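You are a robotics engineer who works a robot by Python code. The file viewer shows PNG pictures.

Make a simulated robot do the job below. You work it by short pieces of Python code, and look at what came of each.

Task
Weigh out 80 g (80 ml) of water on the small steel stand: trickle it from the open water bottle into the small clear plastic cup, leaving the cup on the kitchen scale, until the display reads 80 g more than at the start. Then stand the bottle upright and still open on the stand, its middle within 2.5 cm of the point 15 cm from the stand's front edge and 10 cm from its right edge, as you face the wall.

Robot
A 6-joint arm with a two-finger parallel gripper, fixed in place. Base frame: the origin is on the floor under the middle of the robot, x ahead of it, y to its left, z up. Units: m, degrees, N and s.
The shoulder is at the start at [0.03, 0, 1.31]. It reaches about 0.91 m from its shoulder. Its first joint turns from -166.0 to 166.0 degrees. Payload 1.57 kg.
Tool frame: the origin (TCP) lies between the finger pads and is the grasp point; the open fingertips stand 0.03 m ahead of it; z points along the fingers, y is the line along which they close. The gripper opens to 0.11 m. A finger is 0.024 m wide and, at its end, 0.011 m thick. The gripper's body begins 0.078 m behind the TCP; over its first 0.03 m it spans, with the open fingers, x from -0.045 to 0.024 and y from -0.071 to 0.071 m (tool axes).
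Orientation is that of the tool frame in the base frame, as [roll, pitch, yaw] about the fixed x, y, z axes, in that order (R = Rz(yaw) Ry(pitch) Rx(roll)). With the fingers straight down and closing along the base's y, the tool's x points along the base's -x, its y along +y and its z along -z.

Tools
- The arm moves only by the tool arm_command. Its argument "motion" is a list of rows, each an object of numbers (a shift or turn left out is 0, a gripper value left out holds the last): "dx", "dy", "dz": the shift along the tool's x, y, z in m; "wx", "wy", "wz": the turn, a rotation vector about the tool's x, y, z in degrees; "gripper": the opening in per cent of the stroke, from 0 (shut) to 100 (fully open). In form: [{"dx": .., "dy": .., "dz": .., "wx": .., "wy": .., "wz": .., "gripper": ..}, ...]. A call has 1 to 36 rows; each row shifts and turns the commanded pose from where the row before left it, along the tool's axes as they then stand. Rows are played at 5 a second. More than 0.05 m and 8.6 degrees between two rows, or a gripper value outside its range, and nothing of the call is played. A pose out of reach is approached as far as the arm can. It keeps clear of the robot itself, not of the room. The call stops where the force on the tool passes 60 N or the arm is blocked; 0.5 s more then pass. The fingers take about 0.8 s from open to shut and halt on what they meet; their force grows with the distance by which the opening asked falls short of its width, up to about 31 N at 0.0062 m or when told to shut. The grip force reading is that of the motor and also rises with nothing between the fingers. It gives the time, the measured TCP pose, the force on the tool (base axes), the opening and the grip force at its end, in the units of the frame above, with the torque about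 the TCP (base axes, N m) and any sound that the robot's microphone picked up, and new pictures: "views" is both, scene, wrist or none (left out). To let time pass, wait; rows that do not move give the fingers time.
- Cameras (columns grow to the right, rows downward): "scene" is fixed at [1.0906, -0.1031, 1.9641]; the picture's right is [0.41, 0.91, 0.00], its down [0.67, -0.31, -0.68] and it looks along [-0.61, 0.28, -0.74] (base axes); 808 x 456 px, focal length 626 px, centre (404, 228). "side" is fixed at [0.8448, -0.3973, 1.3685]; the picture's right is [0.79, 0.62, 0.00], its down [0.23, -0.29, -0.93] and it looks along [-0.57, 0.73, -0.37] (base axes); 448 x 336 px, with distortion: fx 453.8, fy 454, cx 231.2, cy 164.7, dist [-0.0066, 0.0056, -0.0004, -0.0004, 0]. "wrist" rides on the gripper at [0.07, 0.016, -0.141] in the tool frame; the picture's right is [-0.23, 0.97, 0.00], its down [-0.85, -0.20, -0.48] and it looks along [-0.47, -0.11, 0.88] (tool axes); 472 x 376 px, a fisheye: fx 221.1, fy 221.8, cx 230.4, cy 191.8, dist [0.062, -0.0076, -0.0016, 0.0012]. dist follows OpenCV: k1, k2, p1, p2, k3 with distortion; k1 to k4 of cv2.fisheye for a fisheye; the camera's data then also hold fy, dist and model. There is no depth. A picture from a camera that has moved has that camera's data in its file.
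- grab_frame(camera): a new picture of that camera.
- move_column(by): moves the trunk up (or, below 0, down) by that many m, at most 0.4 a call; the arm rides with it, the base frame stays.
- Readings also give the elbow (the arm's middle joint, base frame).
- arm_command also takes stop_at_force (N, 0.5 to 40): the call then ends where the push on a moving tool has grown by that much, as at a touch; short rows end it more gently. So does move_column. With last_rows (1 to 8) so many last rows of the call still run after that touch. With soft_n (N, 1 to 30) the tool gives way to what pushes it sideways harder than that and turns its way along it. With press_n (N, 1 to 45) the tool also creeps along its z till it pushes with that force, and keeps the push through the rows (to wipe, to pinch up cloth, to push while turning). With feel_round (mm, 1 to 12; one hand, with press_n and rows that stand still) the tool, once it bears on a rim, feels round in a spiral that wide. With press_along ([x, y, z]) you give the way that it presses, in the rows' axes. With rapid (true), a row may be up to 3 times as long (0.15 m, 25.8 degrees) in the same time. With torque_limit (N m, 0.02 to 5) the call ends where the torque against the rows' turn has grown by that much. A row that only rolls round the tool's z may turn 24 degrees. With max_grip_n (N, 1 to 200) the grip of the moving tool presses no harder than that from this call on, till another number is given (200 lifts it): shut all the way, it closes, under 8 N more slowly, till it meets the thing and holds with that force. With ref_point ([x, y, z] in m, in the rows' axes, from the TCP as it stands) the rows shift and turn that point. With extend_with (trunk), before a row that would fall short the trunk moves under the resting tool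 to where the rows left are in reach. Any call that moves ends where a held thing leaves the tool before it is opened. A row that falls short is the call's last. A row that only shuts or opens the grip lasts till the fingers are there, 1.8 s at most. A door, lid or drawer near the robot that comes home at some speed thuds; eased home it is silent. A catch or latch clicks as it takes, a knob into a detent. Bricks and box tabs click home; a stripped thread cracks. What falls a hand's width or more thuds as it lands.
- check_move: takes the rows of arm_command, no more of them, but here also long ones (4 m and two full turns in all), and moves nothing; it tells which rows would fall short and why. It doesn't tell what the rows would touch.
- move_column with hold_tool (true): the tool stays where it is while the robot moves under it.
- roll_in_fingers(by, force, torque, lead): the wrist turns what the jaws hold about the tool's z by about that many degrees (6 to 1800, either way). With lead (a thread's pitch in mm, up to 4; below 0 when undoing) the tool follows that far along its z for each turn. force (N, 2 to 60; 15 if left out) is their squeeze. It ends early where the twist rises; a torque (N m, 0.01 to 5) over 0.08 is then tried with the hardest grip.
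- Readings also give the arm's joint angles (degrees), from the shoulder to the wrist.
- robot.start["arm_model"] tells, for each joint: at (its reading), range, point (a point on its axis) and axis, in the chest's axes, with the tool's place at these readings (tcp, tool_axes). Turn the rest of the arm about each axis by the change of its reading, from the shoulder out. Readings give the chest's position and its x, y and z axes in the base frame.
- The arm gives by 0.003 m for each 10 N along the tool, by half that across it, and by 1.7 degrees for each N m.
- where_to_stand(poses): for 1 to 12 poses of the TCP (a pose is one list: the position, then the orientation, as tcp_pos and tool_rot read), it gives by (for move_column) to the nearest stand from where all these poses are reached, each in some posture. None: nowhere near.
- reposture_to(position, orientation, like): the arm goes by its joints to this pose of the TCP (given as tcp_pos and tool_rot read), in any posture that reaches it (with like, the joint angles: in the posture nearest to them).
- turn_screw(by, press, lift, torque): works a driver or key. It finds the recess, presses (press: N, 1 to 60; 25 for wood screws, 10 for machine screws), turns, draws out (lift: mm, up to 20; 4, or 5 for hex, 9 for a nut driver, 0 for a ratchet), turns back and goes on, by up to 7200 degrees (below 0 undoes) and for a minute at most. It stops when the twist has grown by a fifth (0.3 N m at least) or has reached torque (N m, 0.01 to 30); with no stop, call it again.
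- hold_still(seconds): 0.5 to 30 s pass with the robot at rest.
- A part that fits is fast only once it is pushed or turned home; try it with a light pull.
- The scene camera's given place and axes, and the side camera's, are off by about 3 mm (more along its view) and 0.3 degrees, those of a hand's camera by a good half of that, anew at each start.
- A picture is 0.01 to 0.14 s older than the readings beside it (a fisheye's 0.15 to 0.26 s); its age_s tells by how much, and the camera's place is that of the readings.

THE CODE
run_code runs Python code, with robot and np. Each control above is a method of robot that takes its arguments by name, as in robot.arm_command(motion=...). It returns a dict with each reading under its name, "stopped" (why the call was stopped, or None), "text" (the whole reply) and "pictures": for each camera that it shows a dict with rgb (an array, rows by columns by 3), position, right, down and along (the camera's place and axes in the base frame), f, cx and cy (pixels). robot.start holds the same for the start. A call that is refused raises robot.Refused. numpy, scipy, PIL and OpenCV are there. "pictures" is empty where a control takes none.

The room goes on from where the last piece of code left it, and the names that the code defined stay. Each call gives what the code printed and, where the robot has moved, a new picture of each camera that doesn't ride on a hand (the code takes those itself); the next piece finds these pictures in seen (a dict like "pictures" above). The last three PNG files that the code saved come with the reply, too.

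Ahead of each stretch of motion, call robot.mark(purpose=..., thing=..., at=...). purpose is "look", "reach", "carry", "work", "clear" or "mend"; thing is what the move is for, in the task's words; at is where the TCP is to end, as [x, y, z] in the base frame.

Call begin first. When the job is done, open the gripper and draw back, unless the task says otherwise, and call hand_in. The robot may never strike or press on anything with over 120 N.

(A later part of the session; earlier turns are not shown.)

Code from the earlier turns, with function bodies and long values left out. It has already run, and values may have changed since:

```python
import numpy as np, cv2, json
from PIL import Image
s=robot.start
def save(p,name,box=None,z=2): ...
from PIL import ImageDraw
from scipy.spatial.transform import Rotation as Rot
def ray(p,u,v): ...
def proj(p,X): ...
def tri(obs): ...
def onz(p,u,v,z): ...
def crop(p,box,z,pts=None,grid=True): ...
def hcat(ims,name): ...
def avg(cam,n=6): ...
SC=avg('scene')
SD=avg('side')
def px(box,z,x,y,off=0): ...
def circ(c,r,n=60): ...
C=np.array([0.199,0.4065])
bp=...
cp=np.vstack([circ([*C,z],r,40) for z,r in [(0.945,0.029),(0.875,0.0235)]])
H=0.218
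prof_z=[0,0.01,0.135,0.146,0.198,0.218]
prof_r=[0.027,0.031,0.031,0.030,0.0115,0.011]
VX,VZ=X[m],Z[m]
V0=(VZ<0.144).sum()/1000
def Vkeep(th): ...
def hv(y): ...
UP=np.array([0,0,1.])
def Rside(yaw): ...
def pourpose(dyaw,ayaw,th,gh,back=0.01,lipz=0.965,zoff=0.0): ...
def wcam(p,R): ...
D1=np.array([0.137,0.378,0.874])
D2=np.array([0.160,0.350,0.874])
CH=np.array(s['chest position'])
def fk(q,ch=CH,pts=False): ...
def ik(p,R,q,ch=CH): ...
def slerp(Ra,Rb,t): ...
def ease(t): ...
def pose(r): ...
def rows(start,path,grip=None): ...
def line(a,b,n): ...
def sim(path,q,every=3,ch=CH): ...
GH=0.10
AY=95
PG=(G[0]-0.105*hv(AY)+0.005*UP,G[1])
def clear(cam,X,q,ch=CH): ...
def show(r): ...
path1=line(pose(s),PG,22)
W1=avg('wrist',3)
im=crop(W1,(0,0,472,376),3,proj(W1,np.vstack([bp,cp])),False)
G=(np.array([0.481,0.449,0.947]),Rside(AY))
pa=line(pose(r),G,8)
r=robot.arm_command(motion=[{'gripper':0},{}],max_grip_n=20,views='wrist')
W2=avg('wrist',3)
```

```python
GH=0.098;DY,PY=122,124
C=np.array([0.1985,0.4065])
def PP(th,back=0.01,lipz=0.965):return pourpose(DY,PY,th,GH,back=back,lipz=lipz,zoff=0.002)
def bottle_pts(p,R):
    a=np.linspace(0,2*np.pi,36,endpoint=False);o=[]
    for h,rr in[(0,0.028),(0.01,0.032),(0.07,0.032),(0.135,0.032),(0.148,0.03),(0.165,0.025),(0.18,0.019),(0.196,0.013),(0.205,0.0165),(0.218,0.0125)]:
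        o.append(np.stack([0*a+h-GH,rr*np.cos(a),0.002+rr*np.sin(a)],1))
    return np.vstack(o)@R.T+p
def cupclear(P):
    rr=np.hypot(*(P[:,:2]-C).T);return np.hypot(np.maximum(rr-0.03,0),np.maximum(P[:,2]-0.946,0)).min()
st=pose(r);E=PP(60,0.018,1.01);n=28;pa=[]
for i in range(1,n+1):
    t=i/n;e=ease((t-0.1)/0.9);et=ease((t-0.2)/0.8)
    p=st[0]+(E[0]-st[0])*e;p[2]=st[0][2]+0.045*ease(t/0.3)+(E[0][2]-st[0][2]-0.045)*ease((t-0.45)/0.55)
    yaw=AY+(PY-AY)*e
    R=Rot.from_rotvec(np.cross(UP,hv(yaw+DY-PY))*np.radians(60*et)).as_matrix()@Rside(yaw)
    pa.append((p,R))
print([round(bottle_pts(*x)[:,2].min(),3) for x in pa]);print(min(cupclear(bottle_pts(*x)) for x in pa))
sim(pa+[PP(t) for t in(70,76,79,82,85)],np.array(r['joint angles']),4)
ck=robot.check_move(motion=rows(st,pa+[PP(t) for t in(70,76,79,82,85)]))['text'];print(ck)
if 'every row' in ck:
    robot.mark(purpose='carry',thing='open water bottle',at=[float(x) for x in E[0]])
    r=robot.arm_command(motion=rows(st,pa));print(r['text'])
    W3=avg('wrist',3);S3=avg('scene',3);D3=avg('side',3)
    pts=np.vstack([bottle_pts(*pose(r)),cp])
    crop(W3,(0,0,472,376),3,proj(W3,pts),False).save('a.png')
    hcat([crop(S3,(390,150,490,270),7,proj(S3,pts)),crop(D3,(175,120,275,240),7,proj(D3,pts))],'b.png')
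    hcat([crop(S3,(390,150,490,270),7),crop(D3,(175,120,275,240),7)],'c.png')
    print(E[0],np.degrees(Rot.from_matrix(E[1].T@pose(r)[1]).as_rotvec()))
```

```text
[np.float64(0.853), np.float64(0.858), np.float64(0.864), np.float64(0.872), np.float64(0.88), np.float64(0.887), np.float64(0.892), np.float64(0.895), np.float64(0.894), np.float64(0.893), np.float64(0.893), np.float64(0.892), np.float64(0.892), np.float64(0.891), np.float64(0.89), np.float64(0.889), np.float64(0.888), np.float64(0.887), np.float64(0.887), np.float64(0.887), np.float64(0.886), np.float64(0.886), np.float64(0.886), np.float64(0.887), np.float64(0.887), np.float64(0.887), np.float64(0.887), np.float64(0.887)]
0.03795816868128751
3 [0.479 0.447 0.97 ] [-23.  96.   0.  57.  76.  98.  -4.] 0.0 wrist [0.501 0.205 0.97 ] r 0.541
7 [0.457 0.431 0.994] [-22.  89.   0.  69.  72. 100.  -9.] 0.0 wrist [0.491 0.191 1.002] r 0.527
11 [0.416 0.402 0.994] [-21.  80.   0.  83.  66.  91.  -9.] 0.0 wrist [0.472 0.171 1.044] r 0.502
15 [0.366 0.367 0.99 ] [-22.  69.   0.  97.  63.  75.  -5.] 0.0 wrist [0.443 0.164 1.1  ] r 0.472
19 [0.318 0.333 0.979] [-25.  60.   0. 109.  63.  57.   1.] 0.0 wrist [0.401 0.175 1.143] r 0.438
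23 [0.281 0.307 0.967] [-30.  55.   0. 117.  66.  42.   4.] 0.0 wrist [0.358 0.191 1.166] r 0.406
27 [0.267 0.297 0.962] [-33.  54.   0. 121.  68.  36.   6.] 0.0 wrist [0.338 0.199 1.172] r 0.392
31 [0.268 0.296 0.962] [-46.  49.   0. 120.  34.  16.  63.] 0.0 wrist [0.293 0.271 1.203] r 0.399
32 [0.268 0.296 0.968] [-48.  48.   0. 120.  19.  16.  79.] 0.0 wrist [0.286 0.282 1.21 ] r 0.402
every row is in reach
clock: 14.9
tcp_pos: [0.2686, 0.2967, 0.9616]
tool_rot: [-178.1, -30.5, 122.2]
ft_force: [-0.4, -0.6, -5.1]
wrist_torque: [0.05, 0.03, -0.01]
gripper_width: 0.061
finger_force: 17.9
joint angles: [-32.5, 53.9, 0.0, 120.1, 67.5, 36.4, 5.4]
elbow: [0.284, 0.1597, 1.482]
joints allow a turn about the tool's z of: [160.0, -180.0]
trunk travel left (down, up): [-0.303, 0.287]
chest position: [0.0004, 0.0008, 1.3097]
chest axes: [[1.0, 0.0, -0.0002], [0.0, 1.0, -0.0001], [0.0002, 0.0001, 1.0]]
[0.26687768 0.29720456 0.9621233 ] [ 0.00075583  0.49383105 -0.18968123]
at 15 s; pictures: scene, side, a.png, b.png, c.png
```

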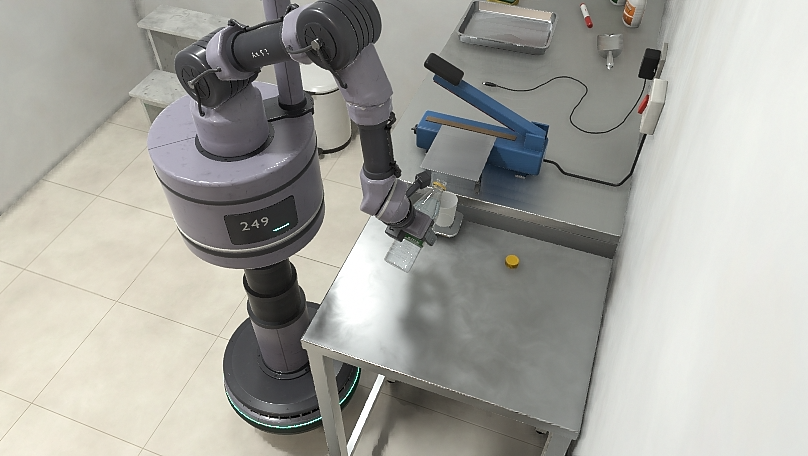

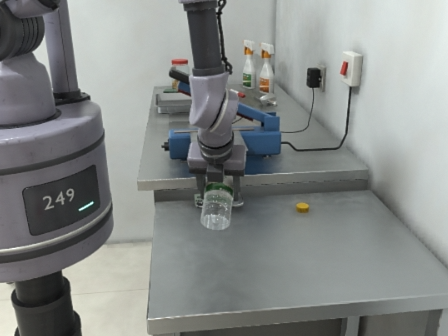

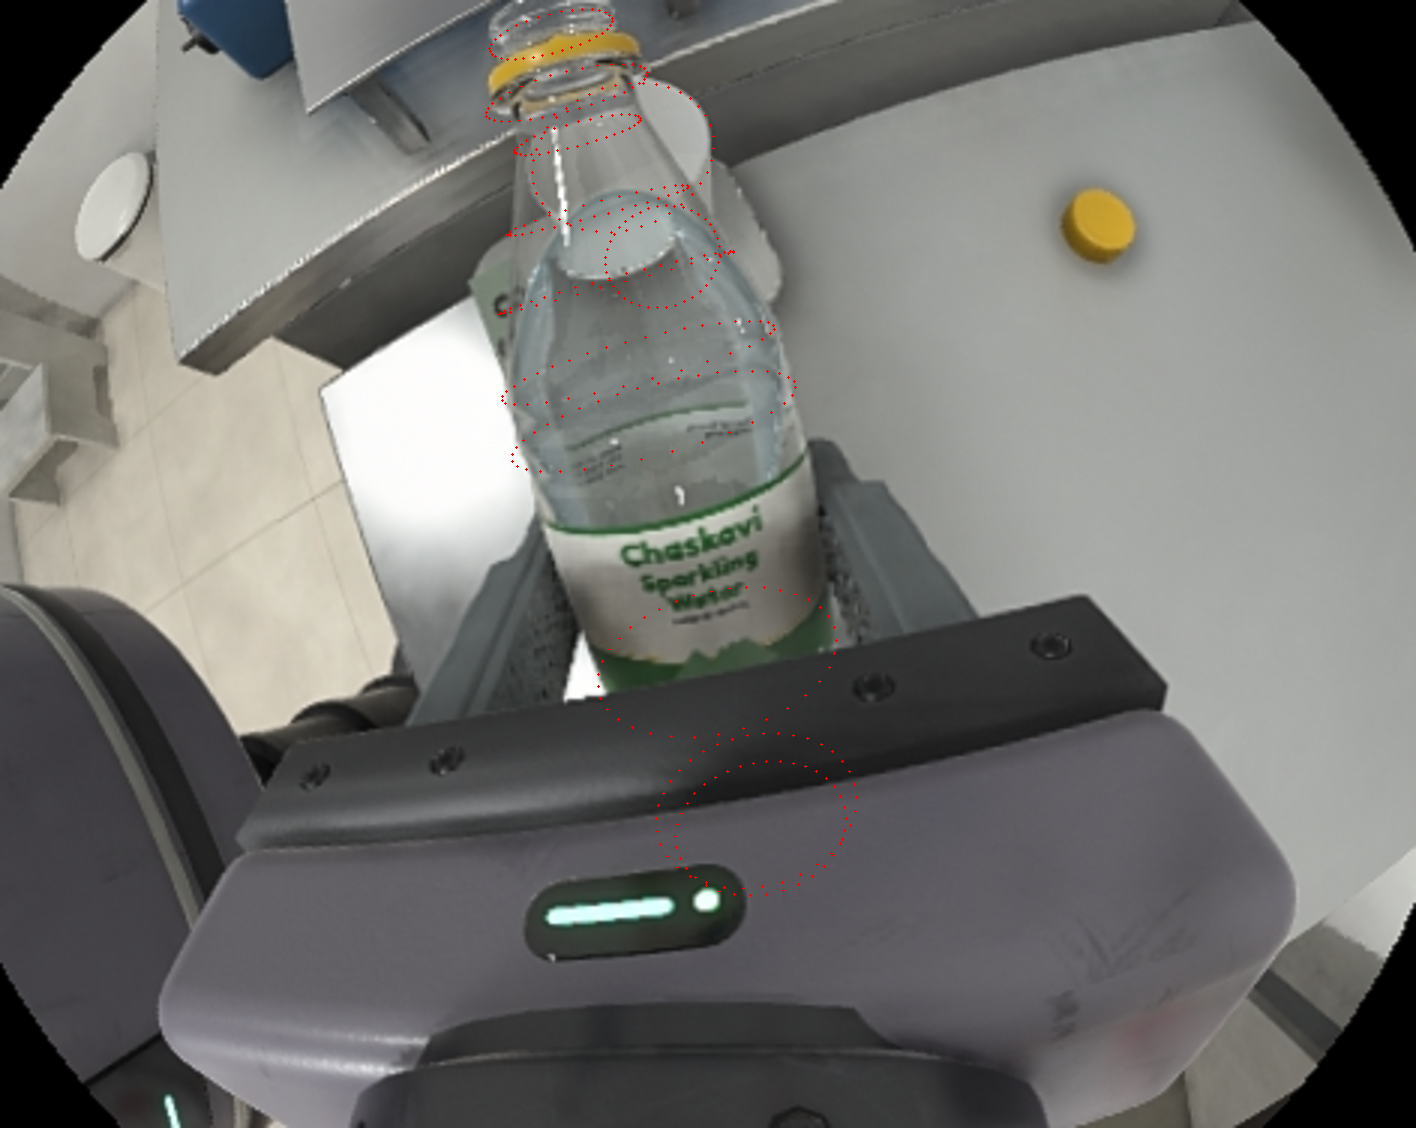

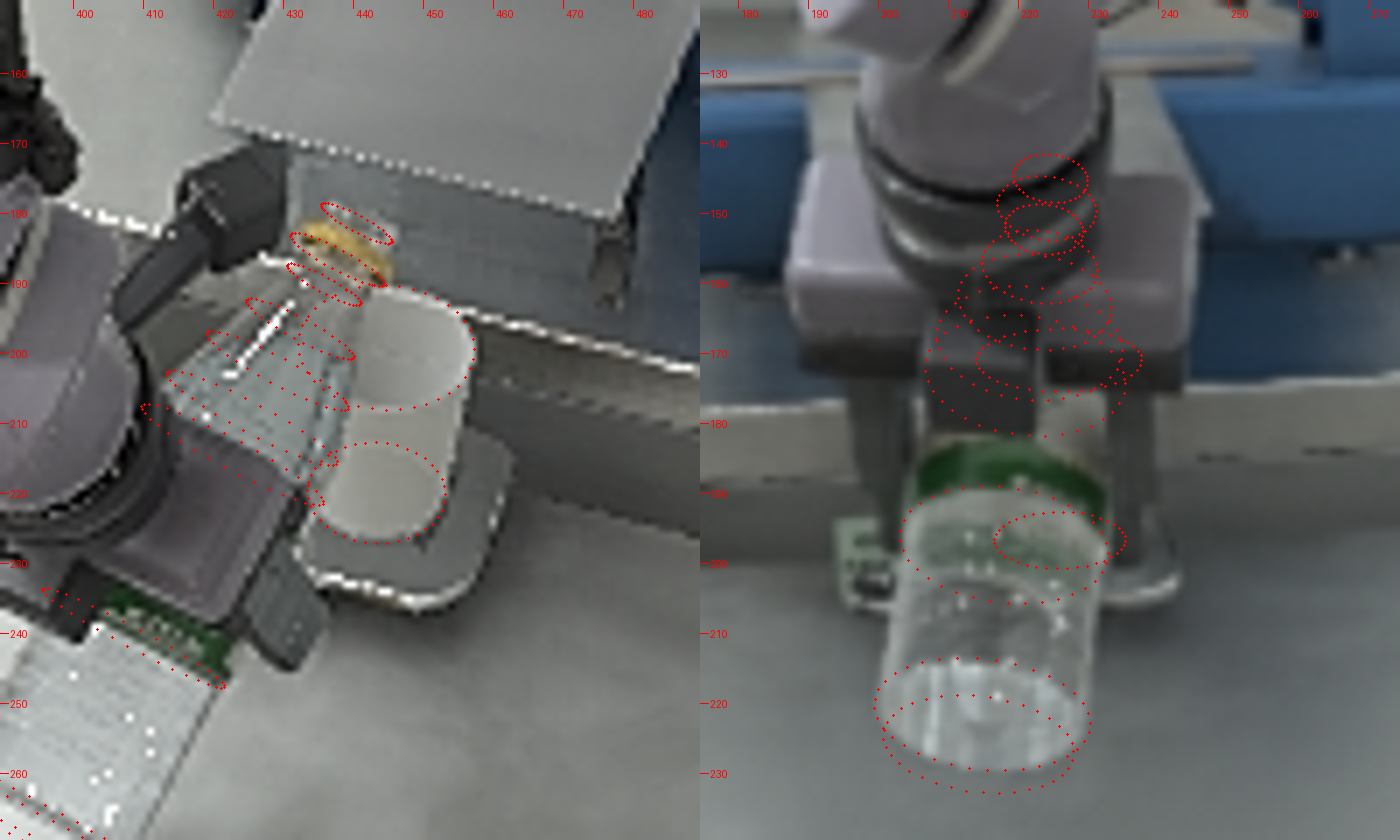

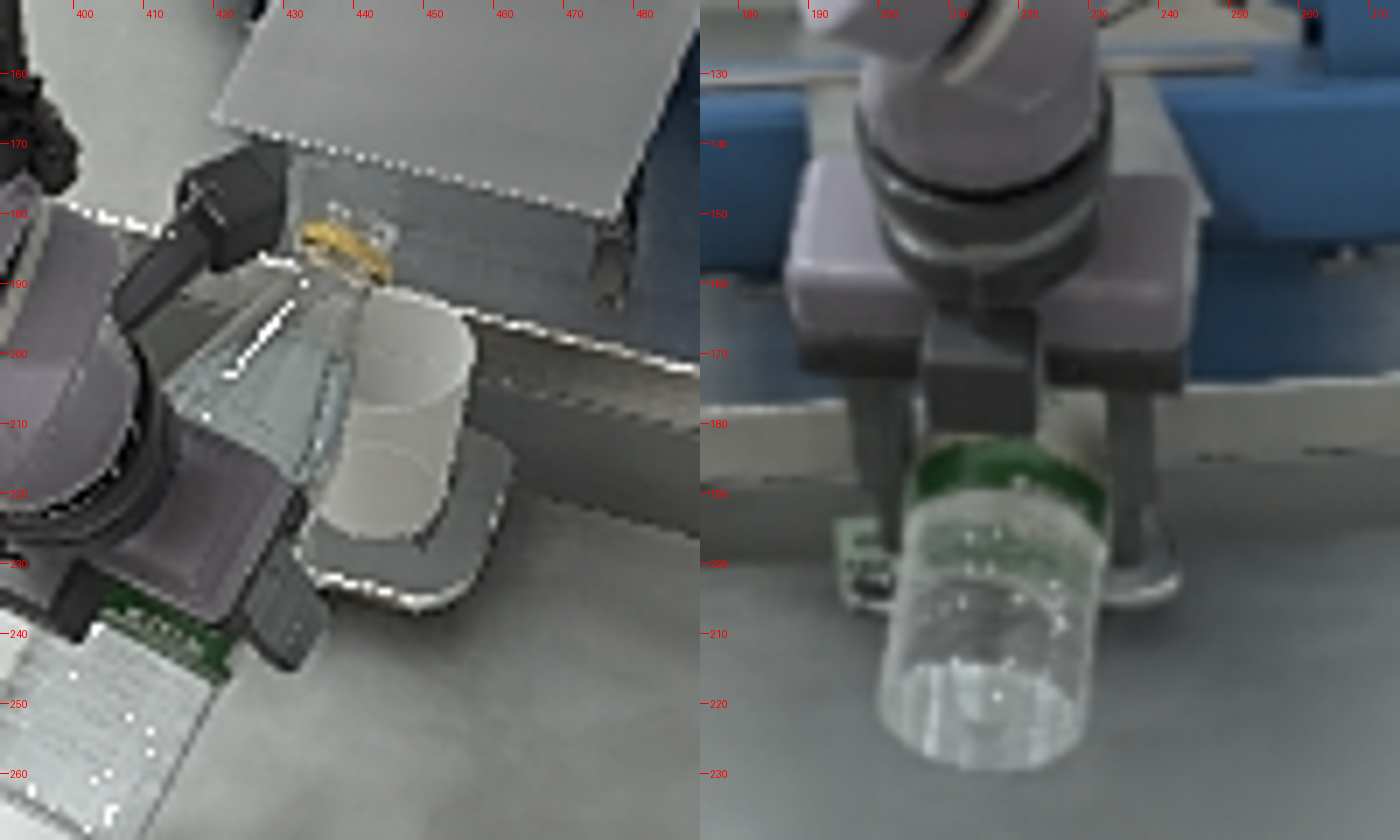

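```python
def tilt(r):return float(np.degrees(np.arccos(pose(r)[1][2,0])))
def tip(th,V=V0):
    t=np.radians(th);hh=(VZ-H)*np.cos(t)-(VX-0.011)*np.sin(t);lv=np.sort(hh)[int(V*1000)]
    hs=np.linspace(0.12,H,200);w=(hs-H)*np.cos(t)-(np.interp(hs,prof_z,prof_r)-0.011)*np.sin(t)
    return lv,np.interp(lv,w,hs)
p,R=pose(r)
for th in(59.5,65,68,70,72,74,76):
    lv,h=tip(th);print(th,round(lv,4),round(h,3),proj(W3,[p+R@np.array([h-GH+0.002,0,0.002+np.interp(h,prof_z,prof_r)])])[0]*3)
for th,lz in[(70,0.972),(72,0.968),(76,0.964),(80,0.962),(83,0.962)]:
    x=PP(th,0.009,lz);P=bottle_pts(*x);print(th,P[:,2].min().round(3),cupclear(P).round(4),proj(wcam(*x),[D1,D2]).round().tolist())
```

```text
59.5 -0.0248 0.18 [603.50356499 201.09534989]
65 -0.0172 0.187 [595.26955822 173.91535354]
68 -0.0129 0.191 [589.68055422 155.51592596]
70 -0.0099 0.194 [585.37320891 141.36336221]
72 -0.0069 0.198 [580.57545332 125.6278706 ]
74 -0.0037 0.206 [571.47015029  91.83474009]
76 -0.0005 0.216 [559.68074275  47.88912125]
70 0.882 0.0139 [[155.0, 71.0], [163.0, 99.0]]
72 0.885 0.0135 [[152.0, 67.0], [161.0, 96.0]]
76 0.894 0.0105 [[149.0, 61.0], [159.0, 90.0]]
80 0.906 0.0093 [[147.0, 55.0], [158.0, 84.0]]
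83 0.917 0.01 [[146.0, 51.0], [157.0, 80.0]]
at 15 s; pictures: none, as the robot has not moved
```

```python
PY=122
E=PP(72,0.010,0.968);st=pose(r);pa=line(st,E,12)
print(min(bottle_pts(*x)[:,2].min() for x in pa),min(cupclear(bottle_pts(*x)) for x in pa))
robot.mark(purpose='work',thing='trickle water from the bottle into the small clear plastic cup',at=[float(x) for x in PP(80,0.01,0.964)[0]])
r=robot.arm_command(motion=rows(st,pa)+[{},{},{}]);print(r['text'])
def lipof(r):
    p,R=pose(r);return p+R@np.array([H-GH,0,0.014])
def disp(W,z=5000):
    # rectified view of the display
    c=np.array([0.148,0.366,0.875]);ex=hv(-48);ey=hv(-138)
    a,b=np.meshgrid(np.arange(-0.045,0.045,1/z),np.arange(-0.02,0.02,1/z))
    uv=proj(W,c+a.reshape(-1,1)*ex+b.reshape(-1,1)*ey).astype(np.float32)
    o=cv2.remap(np.asarray(W['rgb']).astype(np.float32),uv[:,0].reshape(a.shape),uv[:,1].reshape(a.shape),cv2.INTER_CUBIC)
    return Image.fromarray(np.clip(o*1.3,0,255).astype(np.uint8))
def look(r):
    W=avg('wrist',3);S=avg('scene',2)
    l=lipof(r);print('tilt',round(tilt(r),2),'lip',l.round(4),'back',round((np.r_[C,0]-l)@hv(DY),4),'side',round((l-np.r_[C,0])@hv(DY-90),4))
    hcat([crop(W,(100,0,290,170),5,None,False),crop(S,(410,170,480,250),9,None,False)],'a.png');disp(W).save('b.png');return W,S
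W4,S4=look(r)
```

```text
0.8847033348441078 0.013703024749797454
clock: 17.9
tcp_pos: [0.2673, 0.2982, 0.9451]
tool_rot: [-179.8, -18.0, 121.9]
ft_force: [0.2, 0.3, -3.4]
mean force: [-0.02, 0.16, -4.38]
wrist_torque: [0.05, 0.04, 0.0]
gripper_width: 0.061
finger_force: 17.2
joint angles: [-40.4, 53.0, 0.0, 121.5, 76.1, 20.8, 12.7]
elbow: [0.2531, 0.1914, 1.4888]
joints allow a turn about the tool's z of: [160.0, -180.0]
trunk travel left (down, up): [-0.303, 0.287]
chest position: [0.0004, 0.0008, 1.3097]
chest axes: [[1.0, 0.0, -0.0001], [0.0, 1.0, -0.0001], [0.0001, 0.0001, 1.0]]
tilt 72.0 lip [0.2047 0.3987 0.9689] back 0.0098 side 0.0011
at 18 s; pictures: scene, side, a.png, b.png
```

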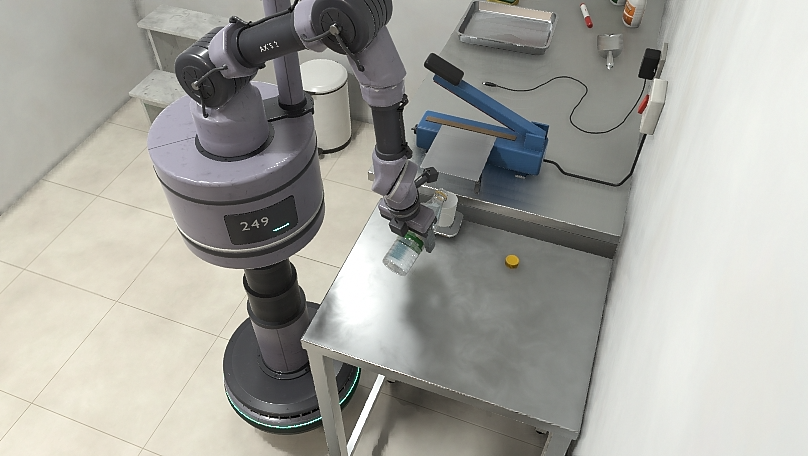

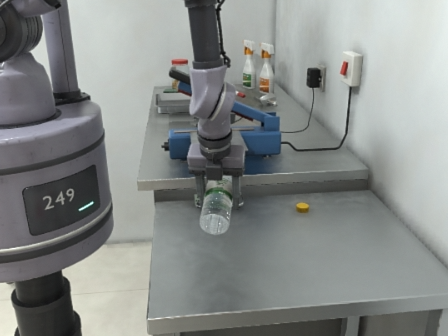

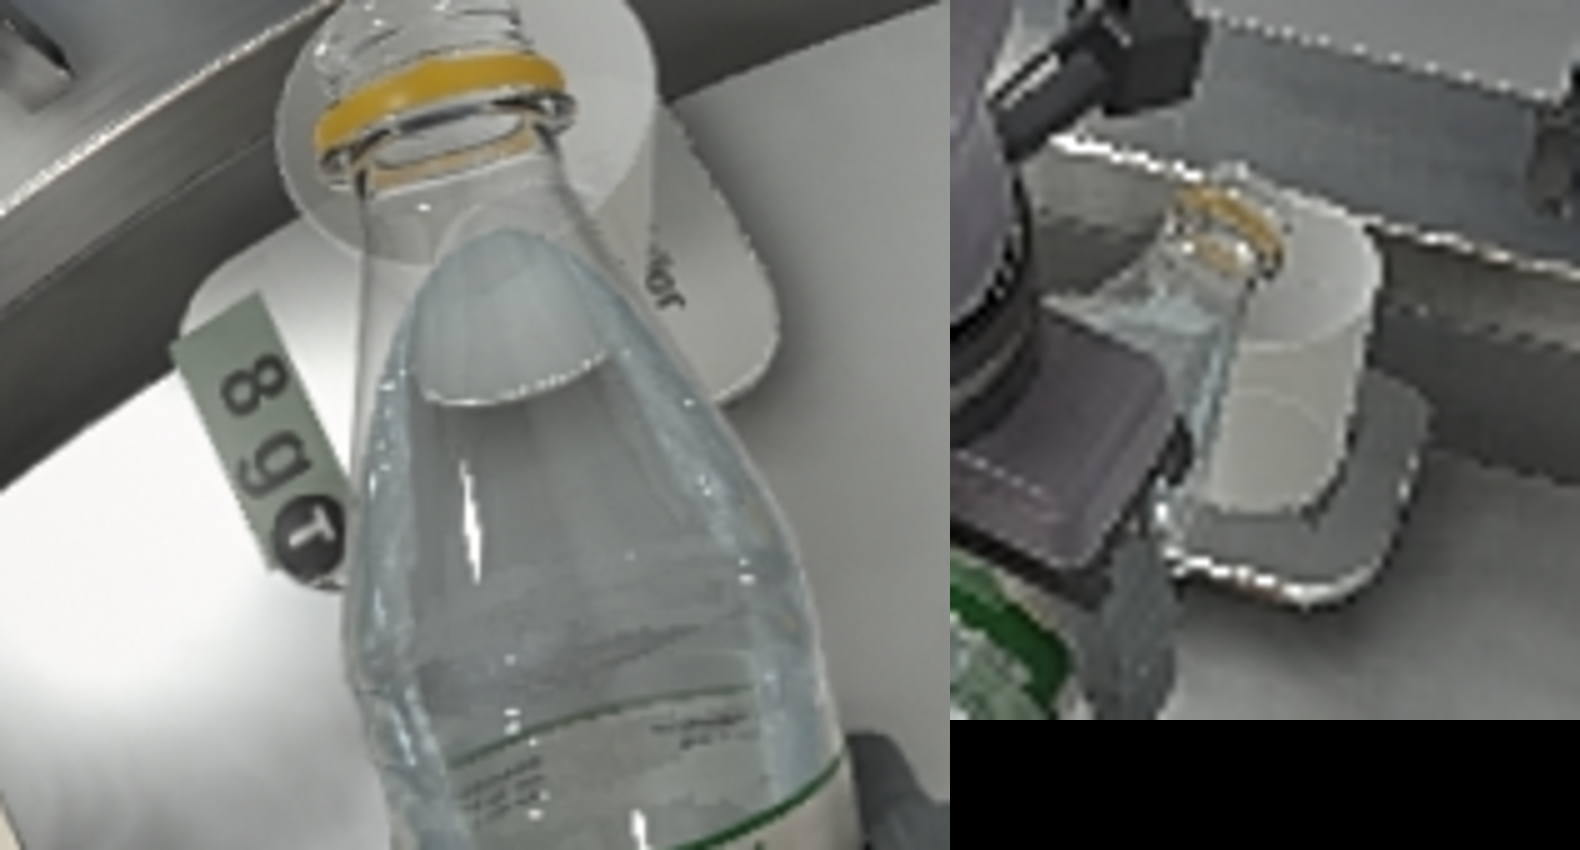

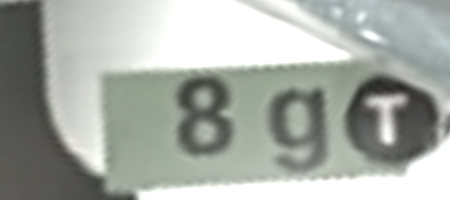

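```python
from PIL import ImageFont
font=None
for nm in['LiberationSans-Bold.ttf','Arimo-Bold.ttf','Arial Bold.ttf','FreeSansBold.ttf','DejaVuSans-Bold.ttf']:
    try:font=ImageFont.truetype(nm,120);sw=0;print(nm);break
    except Exception as e:pass
if font is None:font=ImageFont.load_default(120);sw=3;print('default')
def rect(W,z=2500):
    c=np.array([0.1485,0.3615,0.875]);ex=hv(-45);ey=hv(-135)
    a,b=np.meshgrid(np.arange(-0.04,0.04,1/z),np.arange(-0.018,0.018,1/z))
    uv=proj(W,c+a.reshape(-1,1)*ex+b.reshape(-1,1)*ey).astype(np.float32)
    return cv2.remap(np.asarray(W['rgb']).astype(np.float32),uv[:,0].reshape(a.shape),uv[:,1].reshape(a.shape),cv2.INTER_CUBIC)
def glyph(ch):
    im=Image.new('L',(200,200),0);ImageDraw.Draw(im).text((100,150),ch,font=font,fill=255,anchor='ms',stroke_width=sw);return np.array(im,np.float32)/255
g8=glyph('8');ys,xs=np.nonzero(g8>.5);y0,y1,x0,x1=ys.min(),ys.max(),xs.min(),xs.max();wd=x1-x0
GL={c:glyph(c)[y0-6:y1+10,int(x0-0.05*wd):int(x1+0.05*wd)+1] for c in'0123456789'}
def templ(n,sx=1,sy=1):
    t=np.hstack([GL[c] for c in str(n)]);t=np.pad(t,((0,0),(14,14)))
    t=cv2.resize(t,None,fx=28/wd*sx,fy=40/(y1-y0)*sy,interpolation=cv2.INTER_AREA);return 1-cv2.GaussianBlur(t,(0,0),1.8)
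TM={(n,sx,sy):templ(n,sx,sy) for n in range(5,100) for sx,sy in[(1,1),(0.94,1),(0.88,0.9)]}
def read(W,lo=5,hi=99):
    g=rect(W)[:,:,1][8:75,40:135].copy();sc={}
    for (n,sx,sy),t in TM.items():
        if lo<=n<=hi:
            m=cv2.matchTemplate(g,t,cv2.TM_CCOEFF_NORMED)
            if n<10 and X8 is not None:
                x=int(round(X8-t.shape[1]/2));m=m[:,max(0,x-7):x+8]
            sc[n]=max(sc.get(n,-1),float(m.max()))
    return [(n,round(v,3)) for n,v in sorted(sc.items(),key=lambda x:-x[1])[:3]]
g=rect(W4)[:,:,1][8:75,40:135].copy();t=TM[(8,1,1)];m=cv2.matchTemplate(g,t,cv2.TM_CCOEFF_NORMED);loc=cv2.minMaxLoc(m)[3];X8=loc[0]+t.shape[1]/2;print(loc,X8,m.shape)
import time;t0=time.time();print(read(W4),time.time()-t0)
hcat([Image.fromarray(np.clip(rect(W4),0,255).astype(np.uint8)).resize((600,270)),Image.fromarray((TM[(86,1,1)]*255).clip(0,255).astype(np.uint8)).convert('RGB').resize((TM[(86,1,1)].shape[1]*3,TM[(86,1,1)].shape[0]*3))],'a.png')
```

```text
default
(18, 15) 40.0 (21, 52)
[(8, 0.95), (6, 0.877), (9, 0.824)] 0.19624757766723633
at 18 s; pictures: a.png
```

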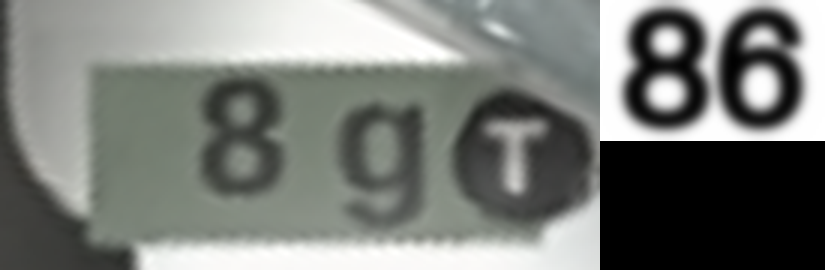

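```python
LIP=[H-GH,0,0.014];log=[]
def step(deg,n,dz=0.0):
    global r
    v=pose(r)[1].T@(UP*dz/n)
    r=robot.arm_command(motion=[dict(wy=-deg/n,dx=float(v[0]),dy=float(v[1]),dz=float(v[2]))]*n,ref_point=LIP,views='wrist')
    W=r['pictures']['wrist'];rd=read(W);log.append((r['clock'],tilt(r),rd,W))
    print(r['clock'],round(tilt(r),2),lipof(r).round(4),rd,r['stopped'],{k:v for k,v in r.items() if 'sound' in k or 'heard' in k});return rd
def sheet(k):
    L=log[k:];o=Image.new('RGB',(1500,150*((len(L)+4)//5)))
    for i,e in enumerate(L):
        im=Image.fromarray(np.clip(rect(e[3])*1.3,0,255).astype(np.uint8)).resize((300,135));o.paste(im,(300*(i%5),150*(i//5)+15));ImageDraw.Draw(o).text((300*(i%5),150*(i//5)),f'{e[0]} {e[1]:.1f} {e[2][0]}')
    o.save('b.png');hcat([crop(e[3],(120,0,260,130),5,None,False) for e in log[-2:]],'a.png')
rd=step(3,10,-0.004);cmd=75
while rd[0][0]==8 and rd[0][1]>0.88 and cmd<78.9 and not r['stopped']:
    rd=step(0.5,4);cmd+=0.5
print(cmd);sheet(0)
```

```text
20.4 75.3 [0.2032 0.4013 0.9605] [(8, 0.931), (6, 0.862), (9, 0.809)] None {}
21.7 75.5 [0.2028 0.4017 0.9625] [(8, 0.937), (6, 0.867), (9, 0.819)] None {}
23.2 76.2 [0.2032 0.4004 0.9625] [(8, 0.922), (6, 0.86), (9, 0.803)] None {}
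24.5 76.8 [0.2035 0.4014 0.9637] [(8, 0.935), (6, 0.86), (9, 0.813)] None {}
26.1 77.1 [0.2034 0.4007 0.9647] [(8, 0.923), (6, 0.858), (9, 0.805)] None {}
27.4 77.7 [0.2032 0.4014 0.9631] [(8, 0.927), (6, 0.857), (9, 0.801)] None {}
29.1 78.1 [0.2029 0.401  0.9625] [(10, 0.857), (16, 0.825), (19, 0.825)] None {}
78.0
at 29 s; pictures: scene, side, b.png, a.png
```

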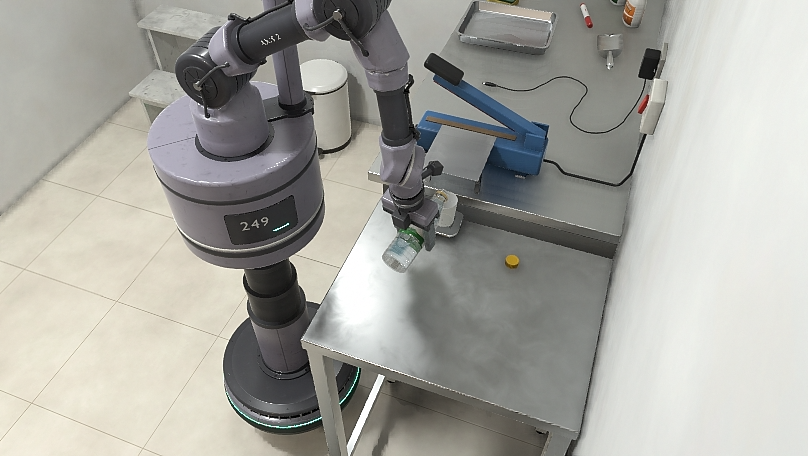

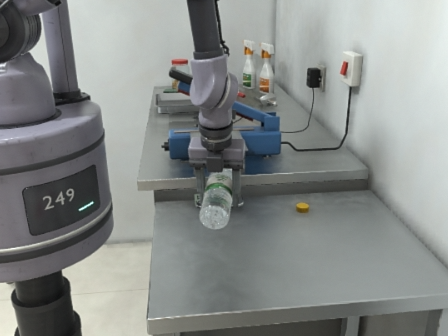

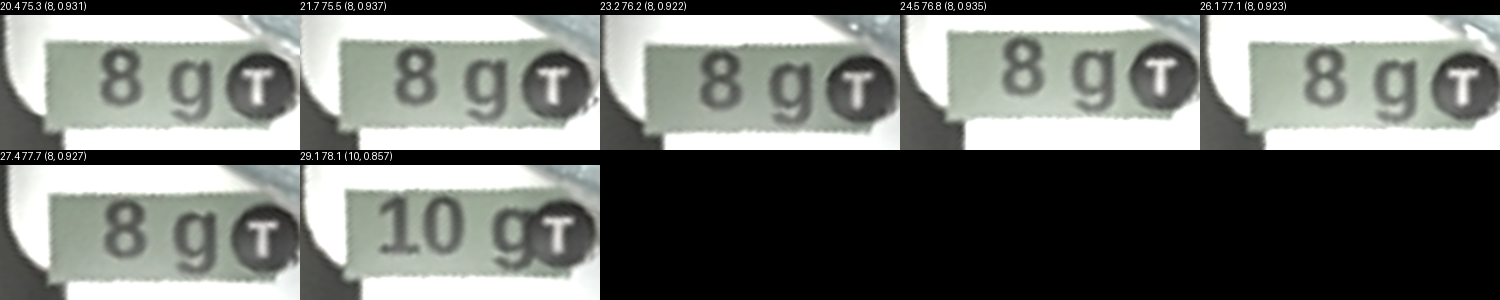

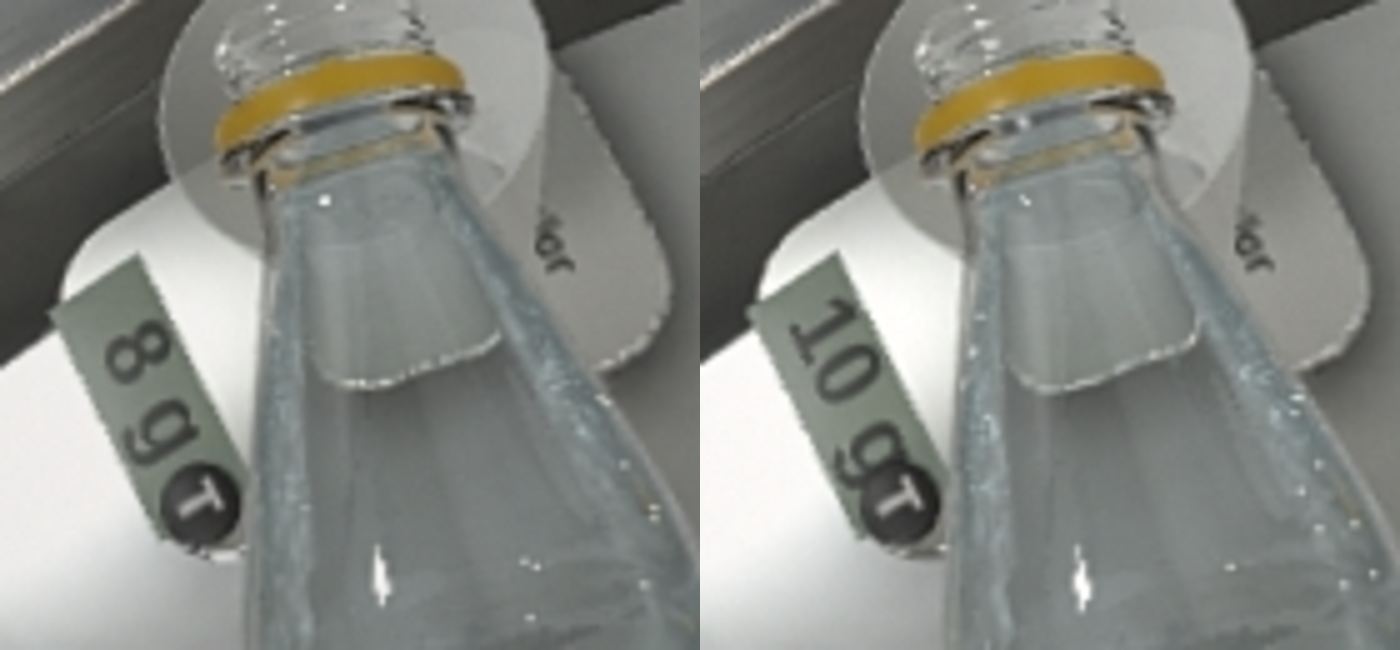

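```python
h_,w_=GL['8'].shape;o=np.zeros((h_,w_),np.float32);hh=y1-y0
cv2.rectangle(o,(int(.43*w_),8),(int(.67*w_),4+hh),1,-1);cv2.rectangle(o,(int(.11*w_),int(4+.85*hh)),(int(.96*w_),4+hh),1,-1)
cv2.fillPoly(o,[np.array([[.43*w_,8],[.13*w_,8+.16*hh],[.13*w_,8+.32*hh],[.43*w_,8+.17*hh]],np.int32)],1);GL['1']=o
for k_ in TM:
    if '1' in str(k_[0]):TM[k_]=templ(*k_)
k=len(log)
while cmd<80.7 and not r['stopped']:
    rd=step(0.35,4);cmd+=0.35
    if rd[0][0]>=42:break
print(cmd);sheet(k)
```

```text
33.9 78.7 [0.2038 0.4002 0.9635] [(15, 0.903), (16, 0.842), (18, 0.83)] None {}
35.2 78.7 [0.2038 0.4001 0.9634] [(18, 0.919), (16, 0.867), (13, 0.865)] None {}
36.6 79.2 [0.2028 0.3996 0.9631] [(20, 0.891), (29, 0.844), (26, 0.839)] None {}
38.1 79.6 [0.204  0.4022 0.9613] [(26, 0.877), (28, 0.865), (25, 0.86)] None {}
39.9 80.0 [0.2032 0.4007 0.9633] [(33, 0.91), (83, 0.853), (38, 0.841)] None {}
41.6 80.7 [0.2035 0.4008 0.963 ] [(39, 0.891), (89, 0.836), (38, 0.831)] None {}
43.0 80.7 [0.2042 0.3999 0.9626] [(46, 0.886), (45, 0.875), (48, 0.871)] None {}
80.44999999999996
at 43 s; pictures: scene, side, b.png, a.png
```

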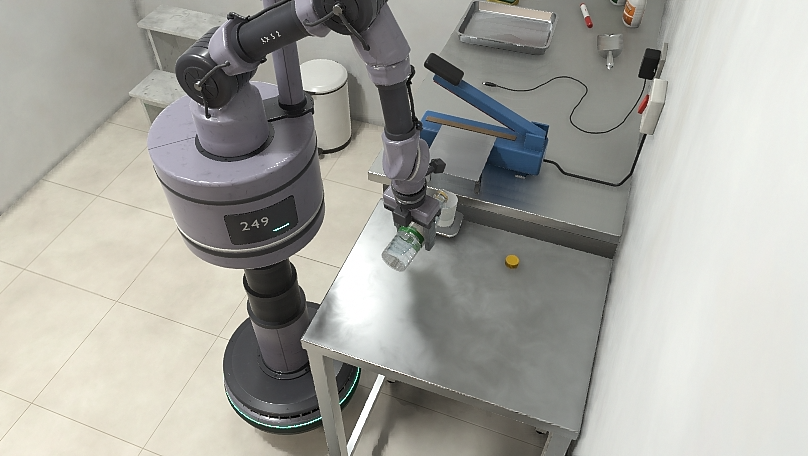

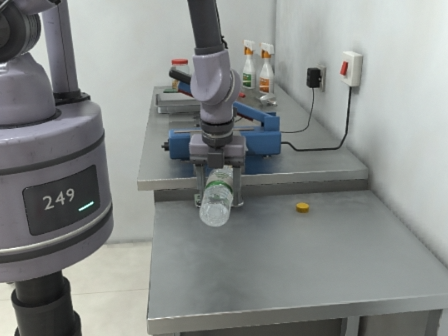

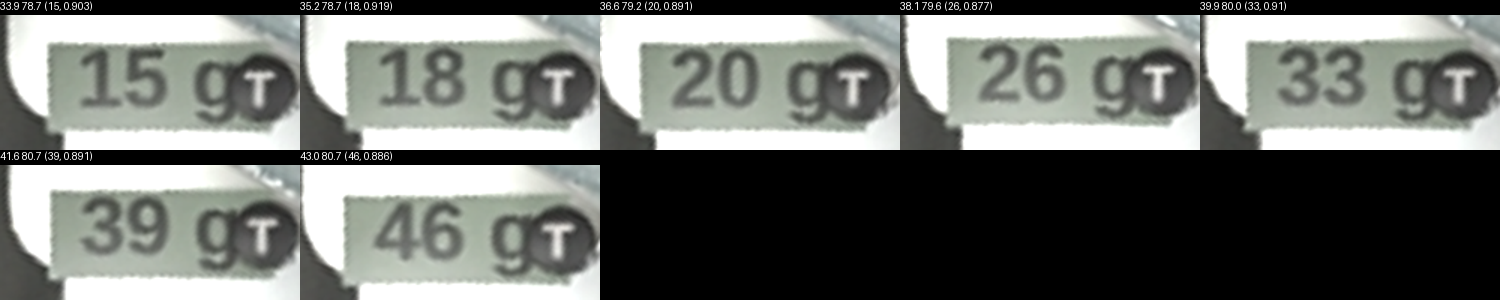

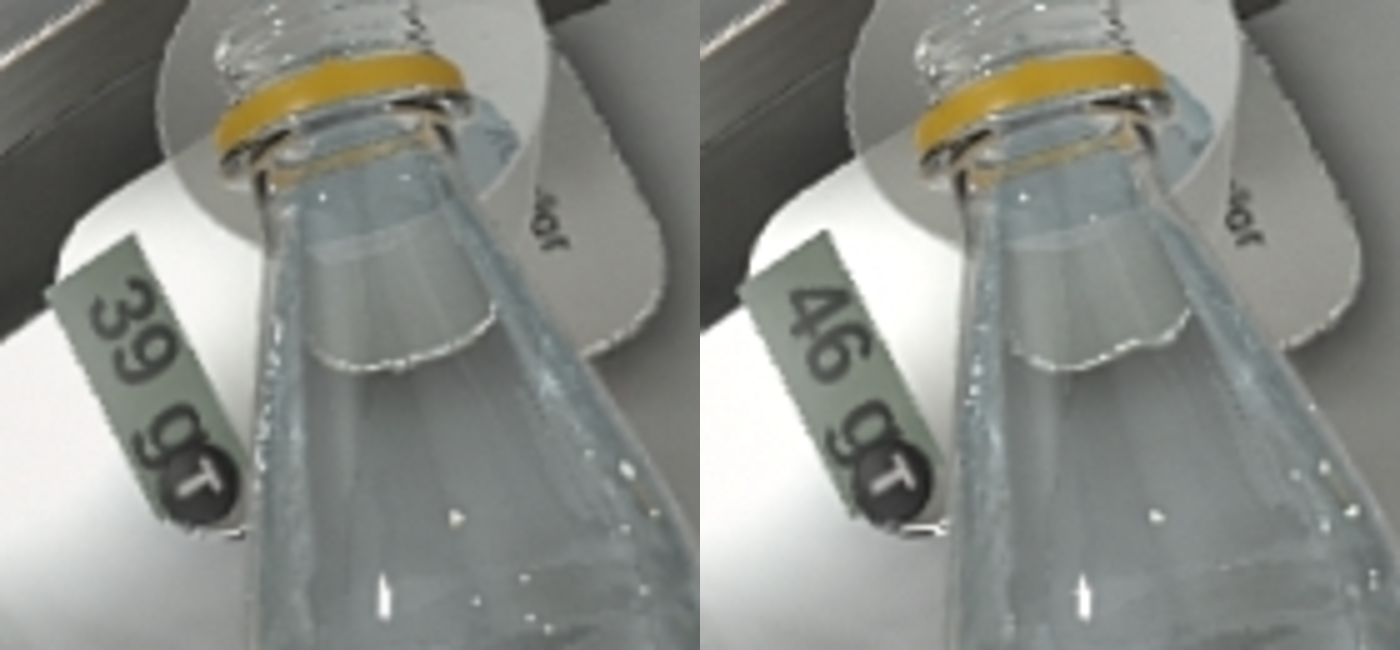

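```python
k=len(log)
while cmd<81.45 and not r['stopped']:
    rd=step(0.18,4);cmd+=0.18
    if rd[0][0]>=70:break
print(cmd);sheet(k)
```

```text
47.8 80.9 [0.2037 0.4009 0.9624] [(54, 0.89), (64, 0.834), (84, 0.821)] None {}
49.2 80.9 [0.2039 0.4013 0.9626] [(57, 0.913), (67, 0.85), (87, 0.842)] None {}
50.6 80.9 [0.2044 0.3998 0.963 ] [(58, 0.911), (56, 0.865), (68, 0.865)] None {}
52.4 81.4 [0.2043 0.401  0.9645] [(59, 0.897), (69, 0.845), (58, 0.839)] None {}
53.8 81.2 [0.2037 0.4015 0.9625] [(64, 0.893), (54, 0.873), (84, 0.871)] None {}
55.5 81.6 [0.2015 0.4005 0.9632] [(66, 0.896), (65, 0.881), (68, 0.88)] None {}
81.53
at 56 s; pictures: scene, side, b.png, a.png
```

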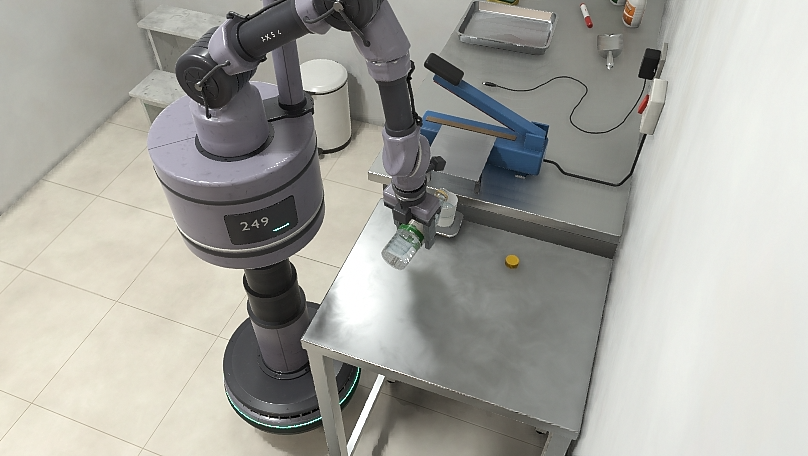

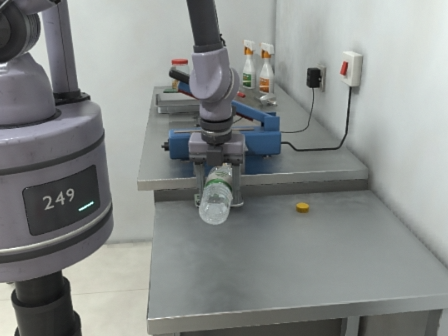

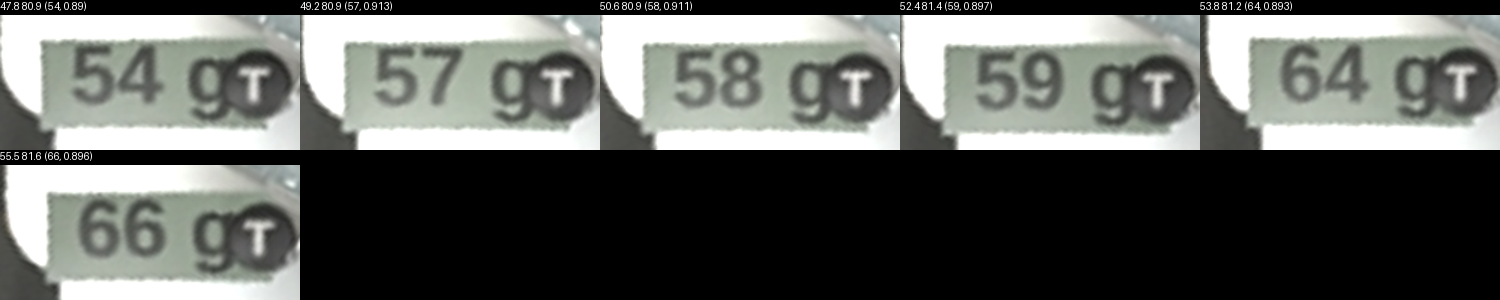

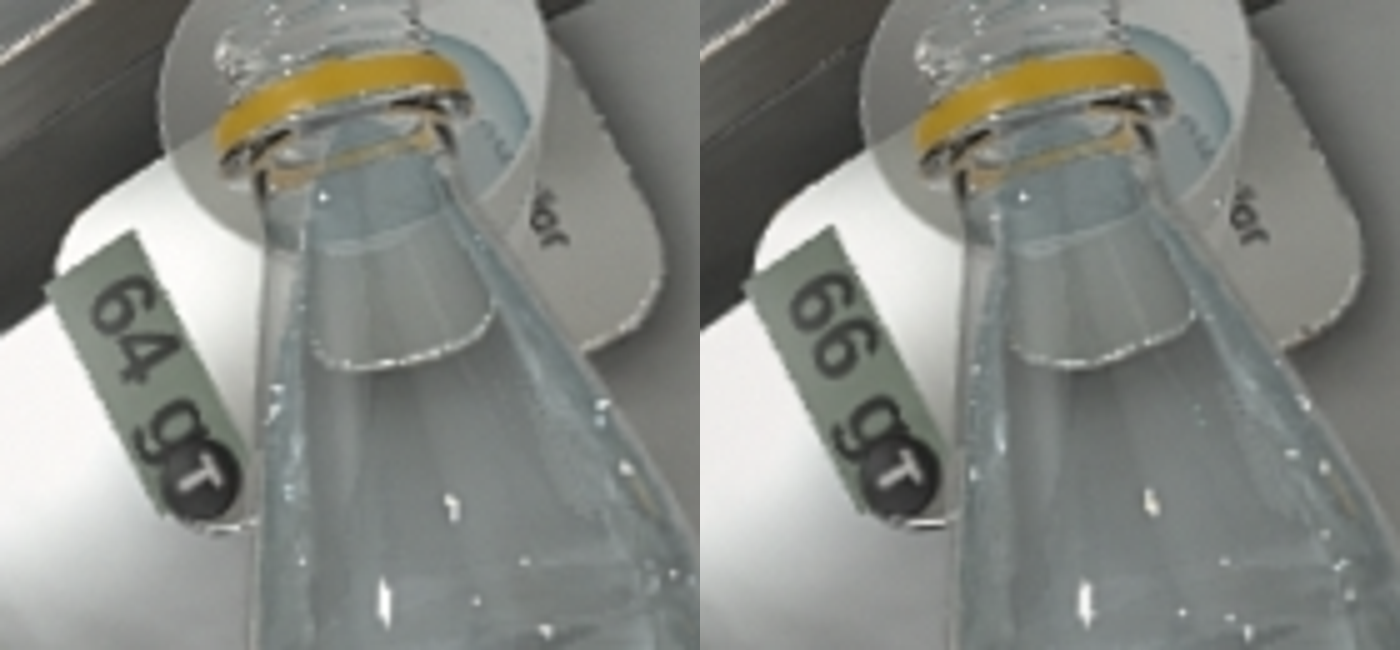

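```python
k=len(log);last=66;tl=r['clock'];done=False
_read=read
def read(W):return _read(W,max(10,last-1),min(99,last+12))
rate=1.5
for it in range(26):
    if r['stopped'] or cmd>83.2:break
    left=88-last
    if left>12:d,n=0.17,4
    elif left>6:d,n=0.09,3
    elif left-2.0*rate>1:d,n=0.05,2
    else:d,n=0.02,2
    rd=step(d,n);cmd+=d
    if rd[0][1]<0.83:print('unsure');break
    v=rd[0][0];rate=0.5*rate+0.5*(v-last)/(r['clock']-tl);last=v;tl=r['clock']
    if v+1.1*rate>=87.7:
        r=robot.arm_command(motion=[dict(wy=w) for w in(0.7,1.0,1.0,1.0,0.8,0.5)],ref_point=LIP);done=True;break
print(cmd,done,rate)
if done:
    time.sleep(2);W=robot.grab_frame(camera='wrist')['pictures']['wrist'];log.append((r['clock'],tilt(r),read(W),W));print(log[-1][:3])
sheet(k)
```

```text
60.0 81.6 [0.2029 0.4009 0.9632] [(73, 0.926), (78, 0.864), (72, 0.8)] None {}
61.1 82.0 [0.2031 0.401  0.9626] [(74, 0.906), (76, 0.711), (78, 0.699)] None {}
62.4 82.3 [0.205  0.4005 0.9621] [(76, 0.922), (75, 0.907), (78, 0.892)] None {}
63.6 82.3 [0.2036 0.4009 0.963 ] [(80, 0.927), (86, 0.886), (88, 0.862)] None {}
64.6 82.2 [0.204  0.4012 0.9635] [(83, 0.923), (88, 0.86), (89, 0.821)] None {}
65.8 82.3 [0.2041 0.4    0.9619] [(84, 0.908), (94, 0.839), (86, 0.728)] None {}
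66.6 82.3 [0.204  0.4001 0.9619] [(85, 0.922), (86, 0.859), (88, 0.856)] None {}
67.4 82.3 [0.2037 0.3995 0.9621] [(85, 0.916), (86, 0.864), (88, 0.859)] None {}
68.2 82.3 [0.2038 0.3996 0.962 ] [(86, 0.913), (85, 0.902), (88, 0.896)] None {}
69.1 82.3 [0.2023 0.3991 0.9633] [(86, 0.909), (88, 0.895), (85, 0.891)] None {}
69.9 82.2 [0.2034 0.4007 0.9632] [(87, 0.926), (97, 0.852), (92, 0.729)] None {}
82.36999999999999 True 0.8751762289359865
(71.8, 77.4, [(88, 0.924), (86, 0.884), (89, 0.849)])
at 72 s; pictures: scene, side, b.png, a.png
```

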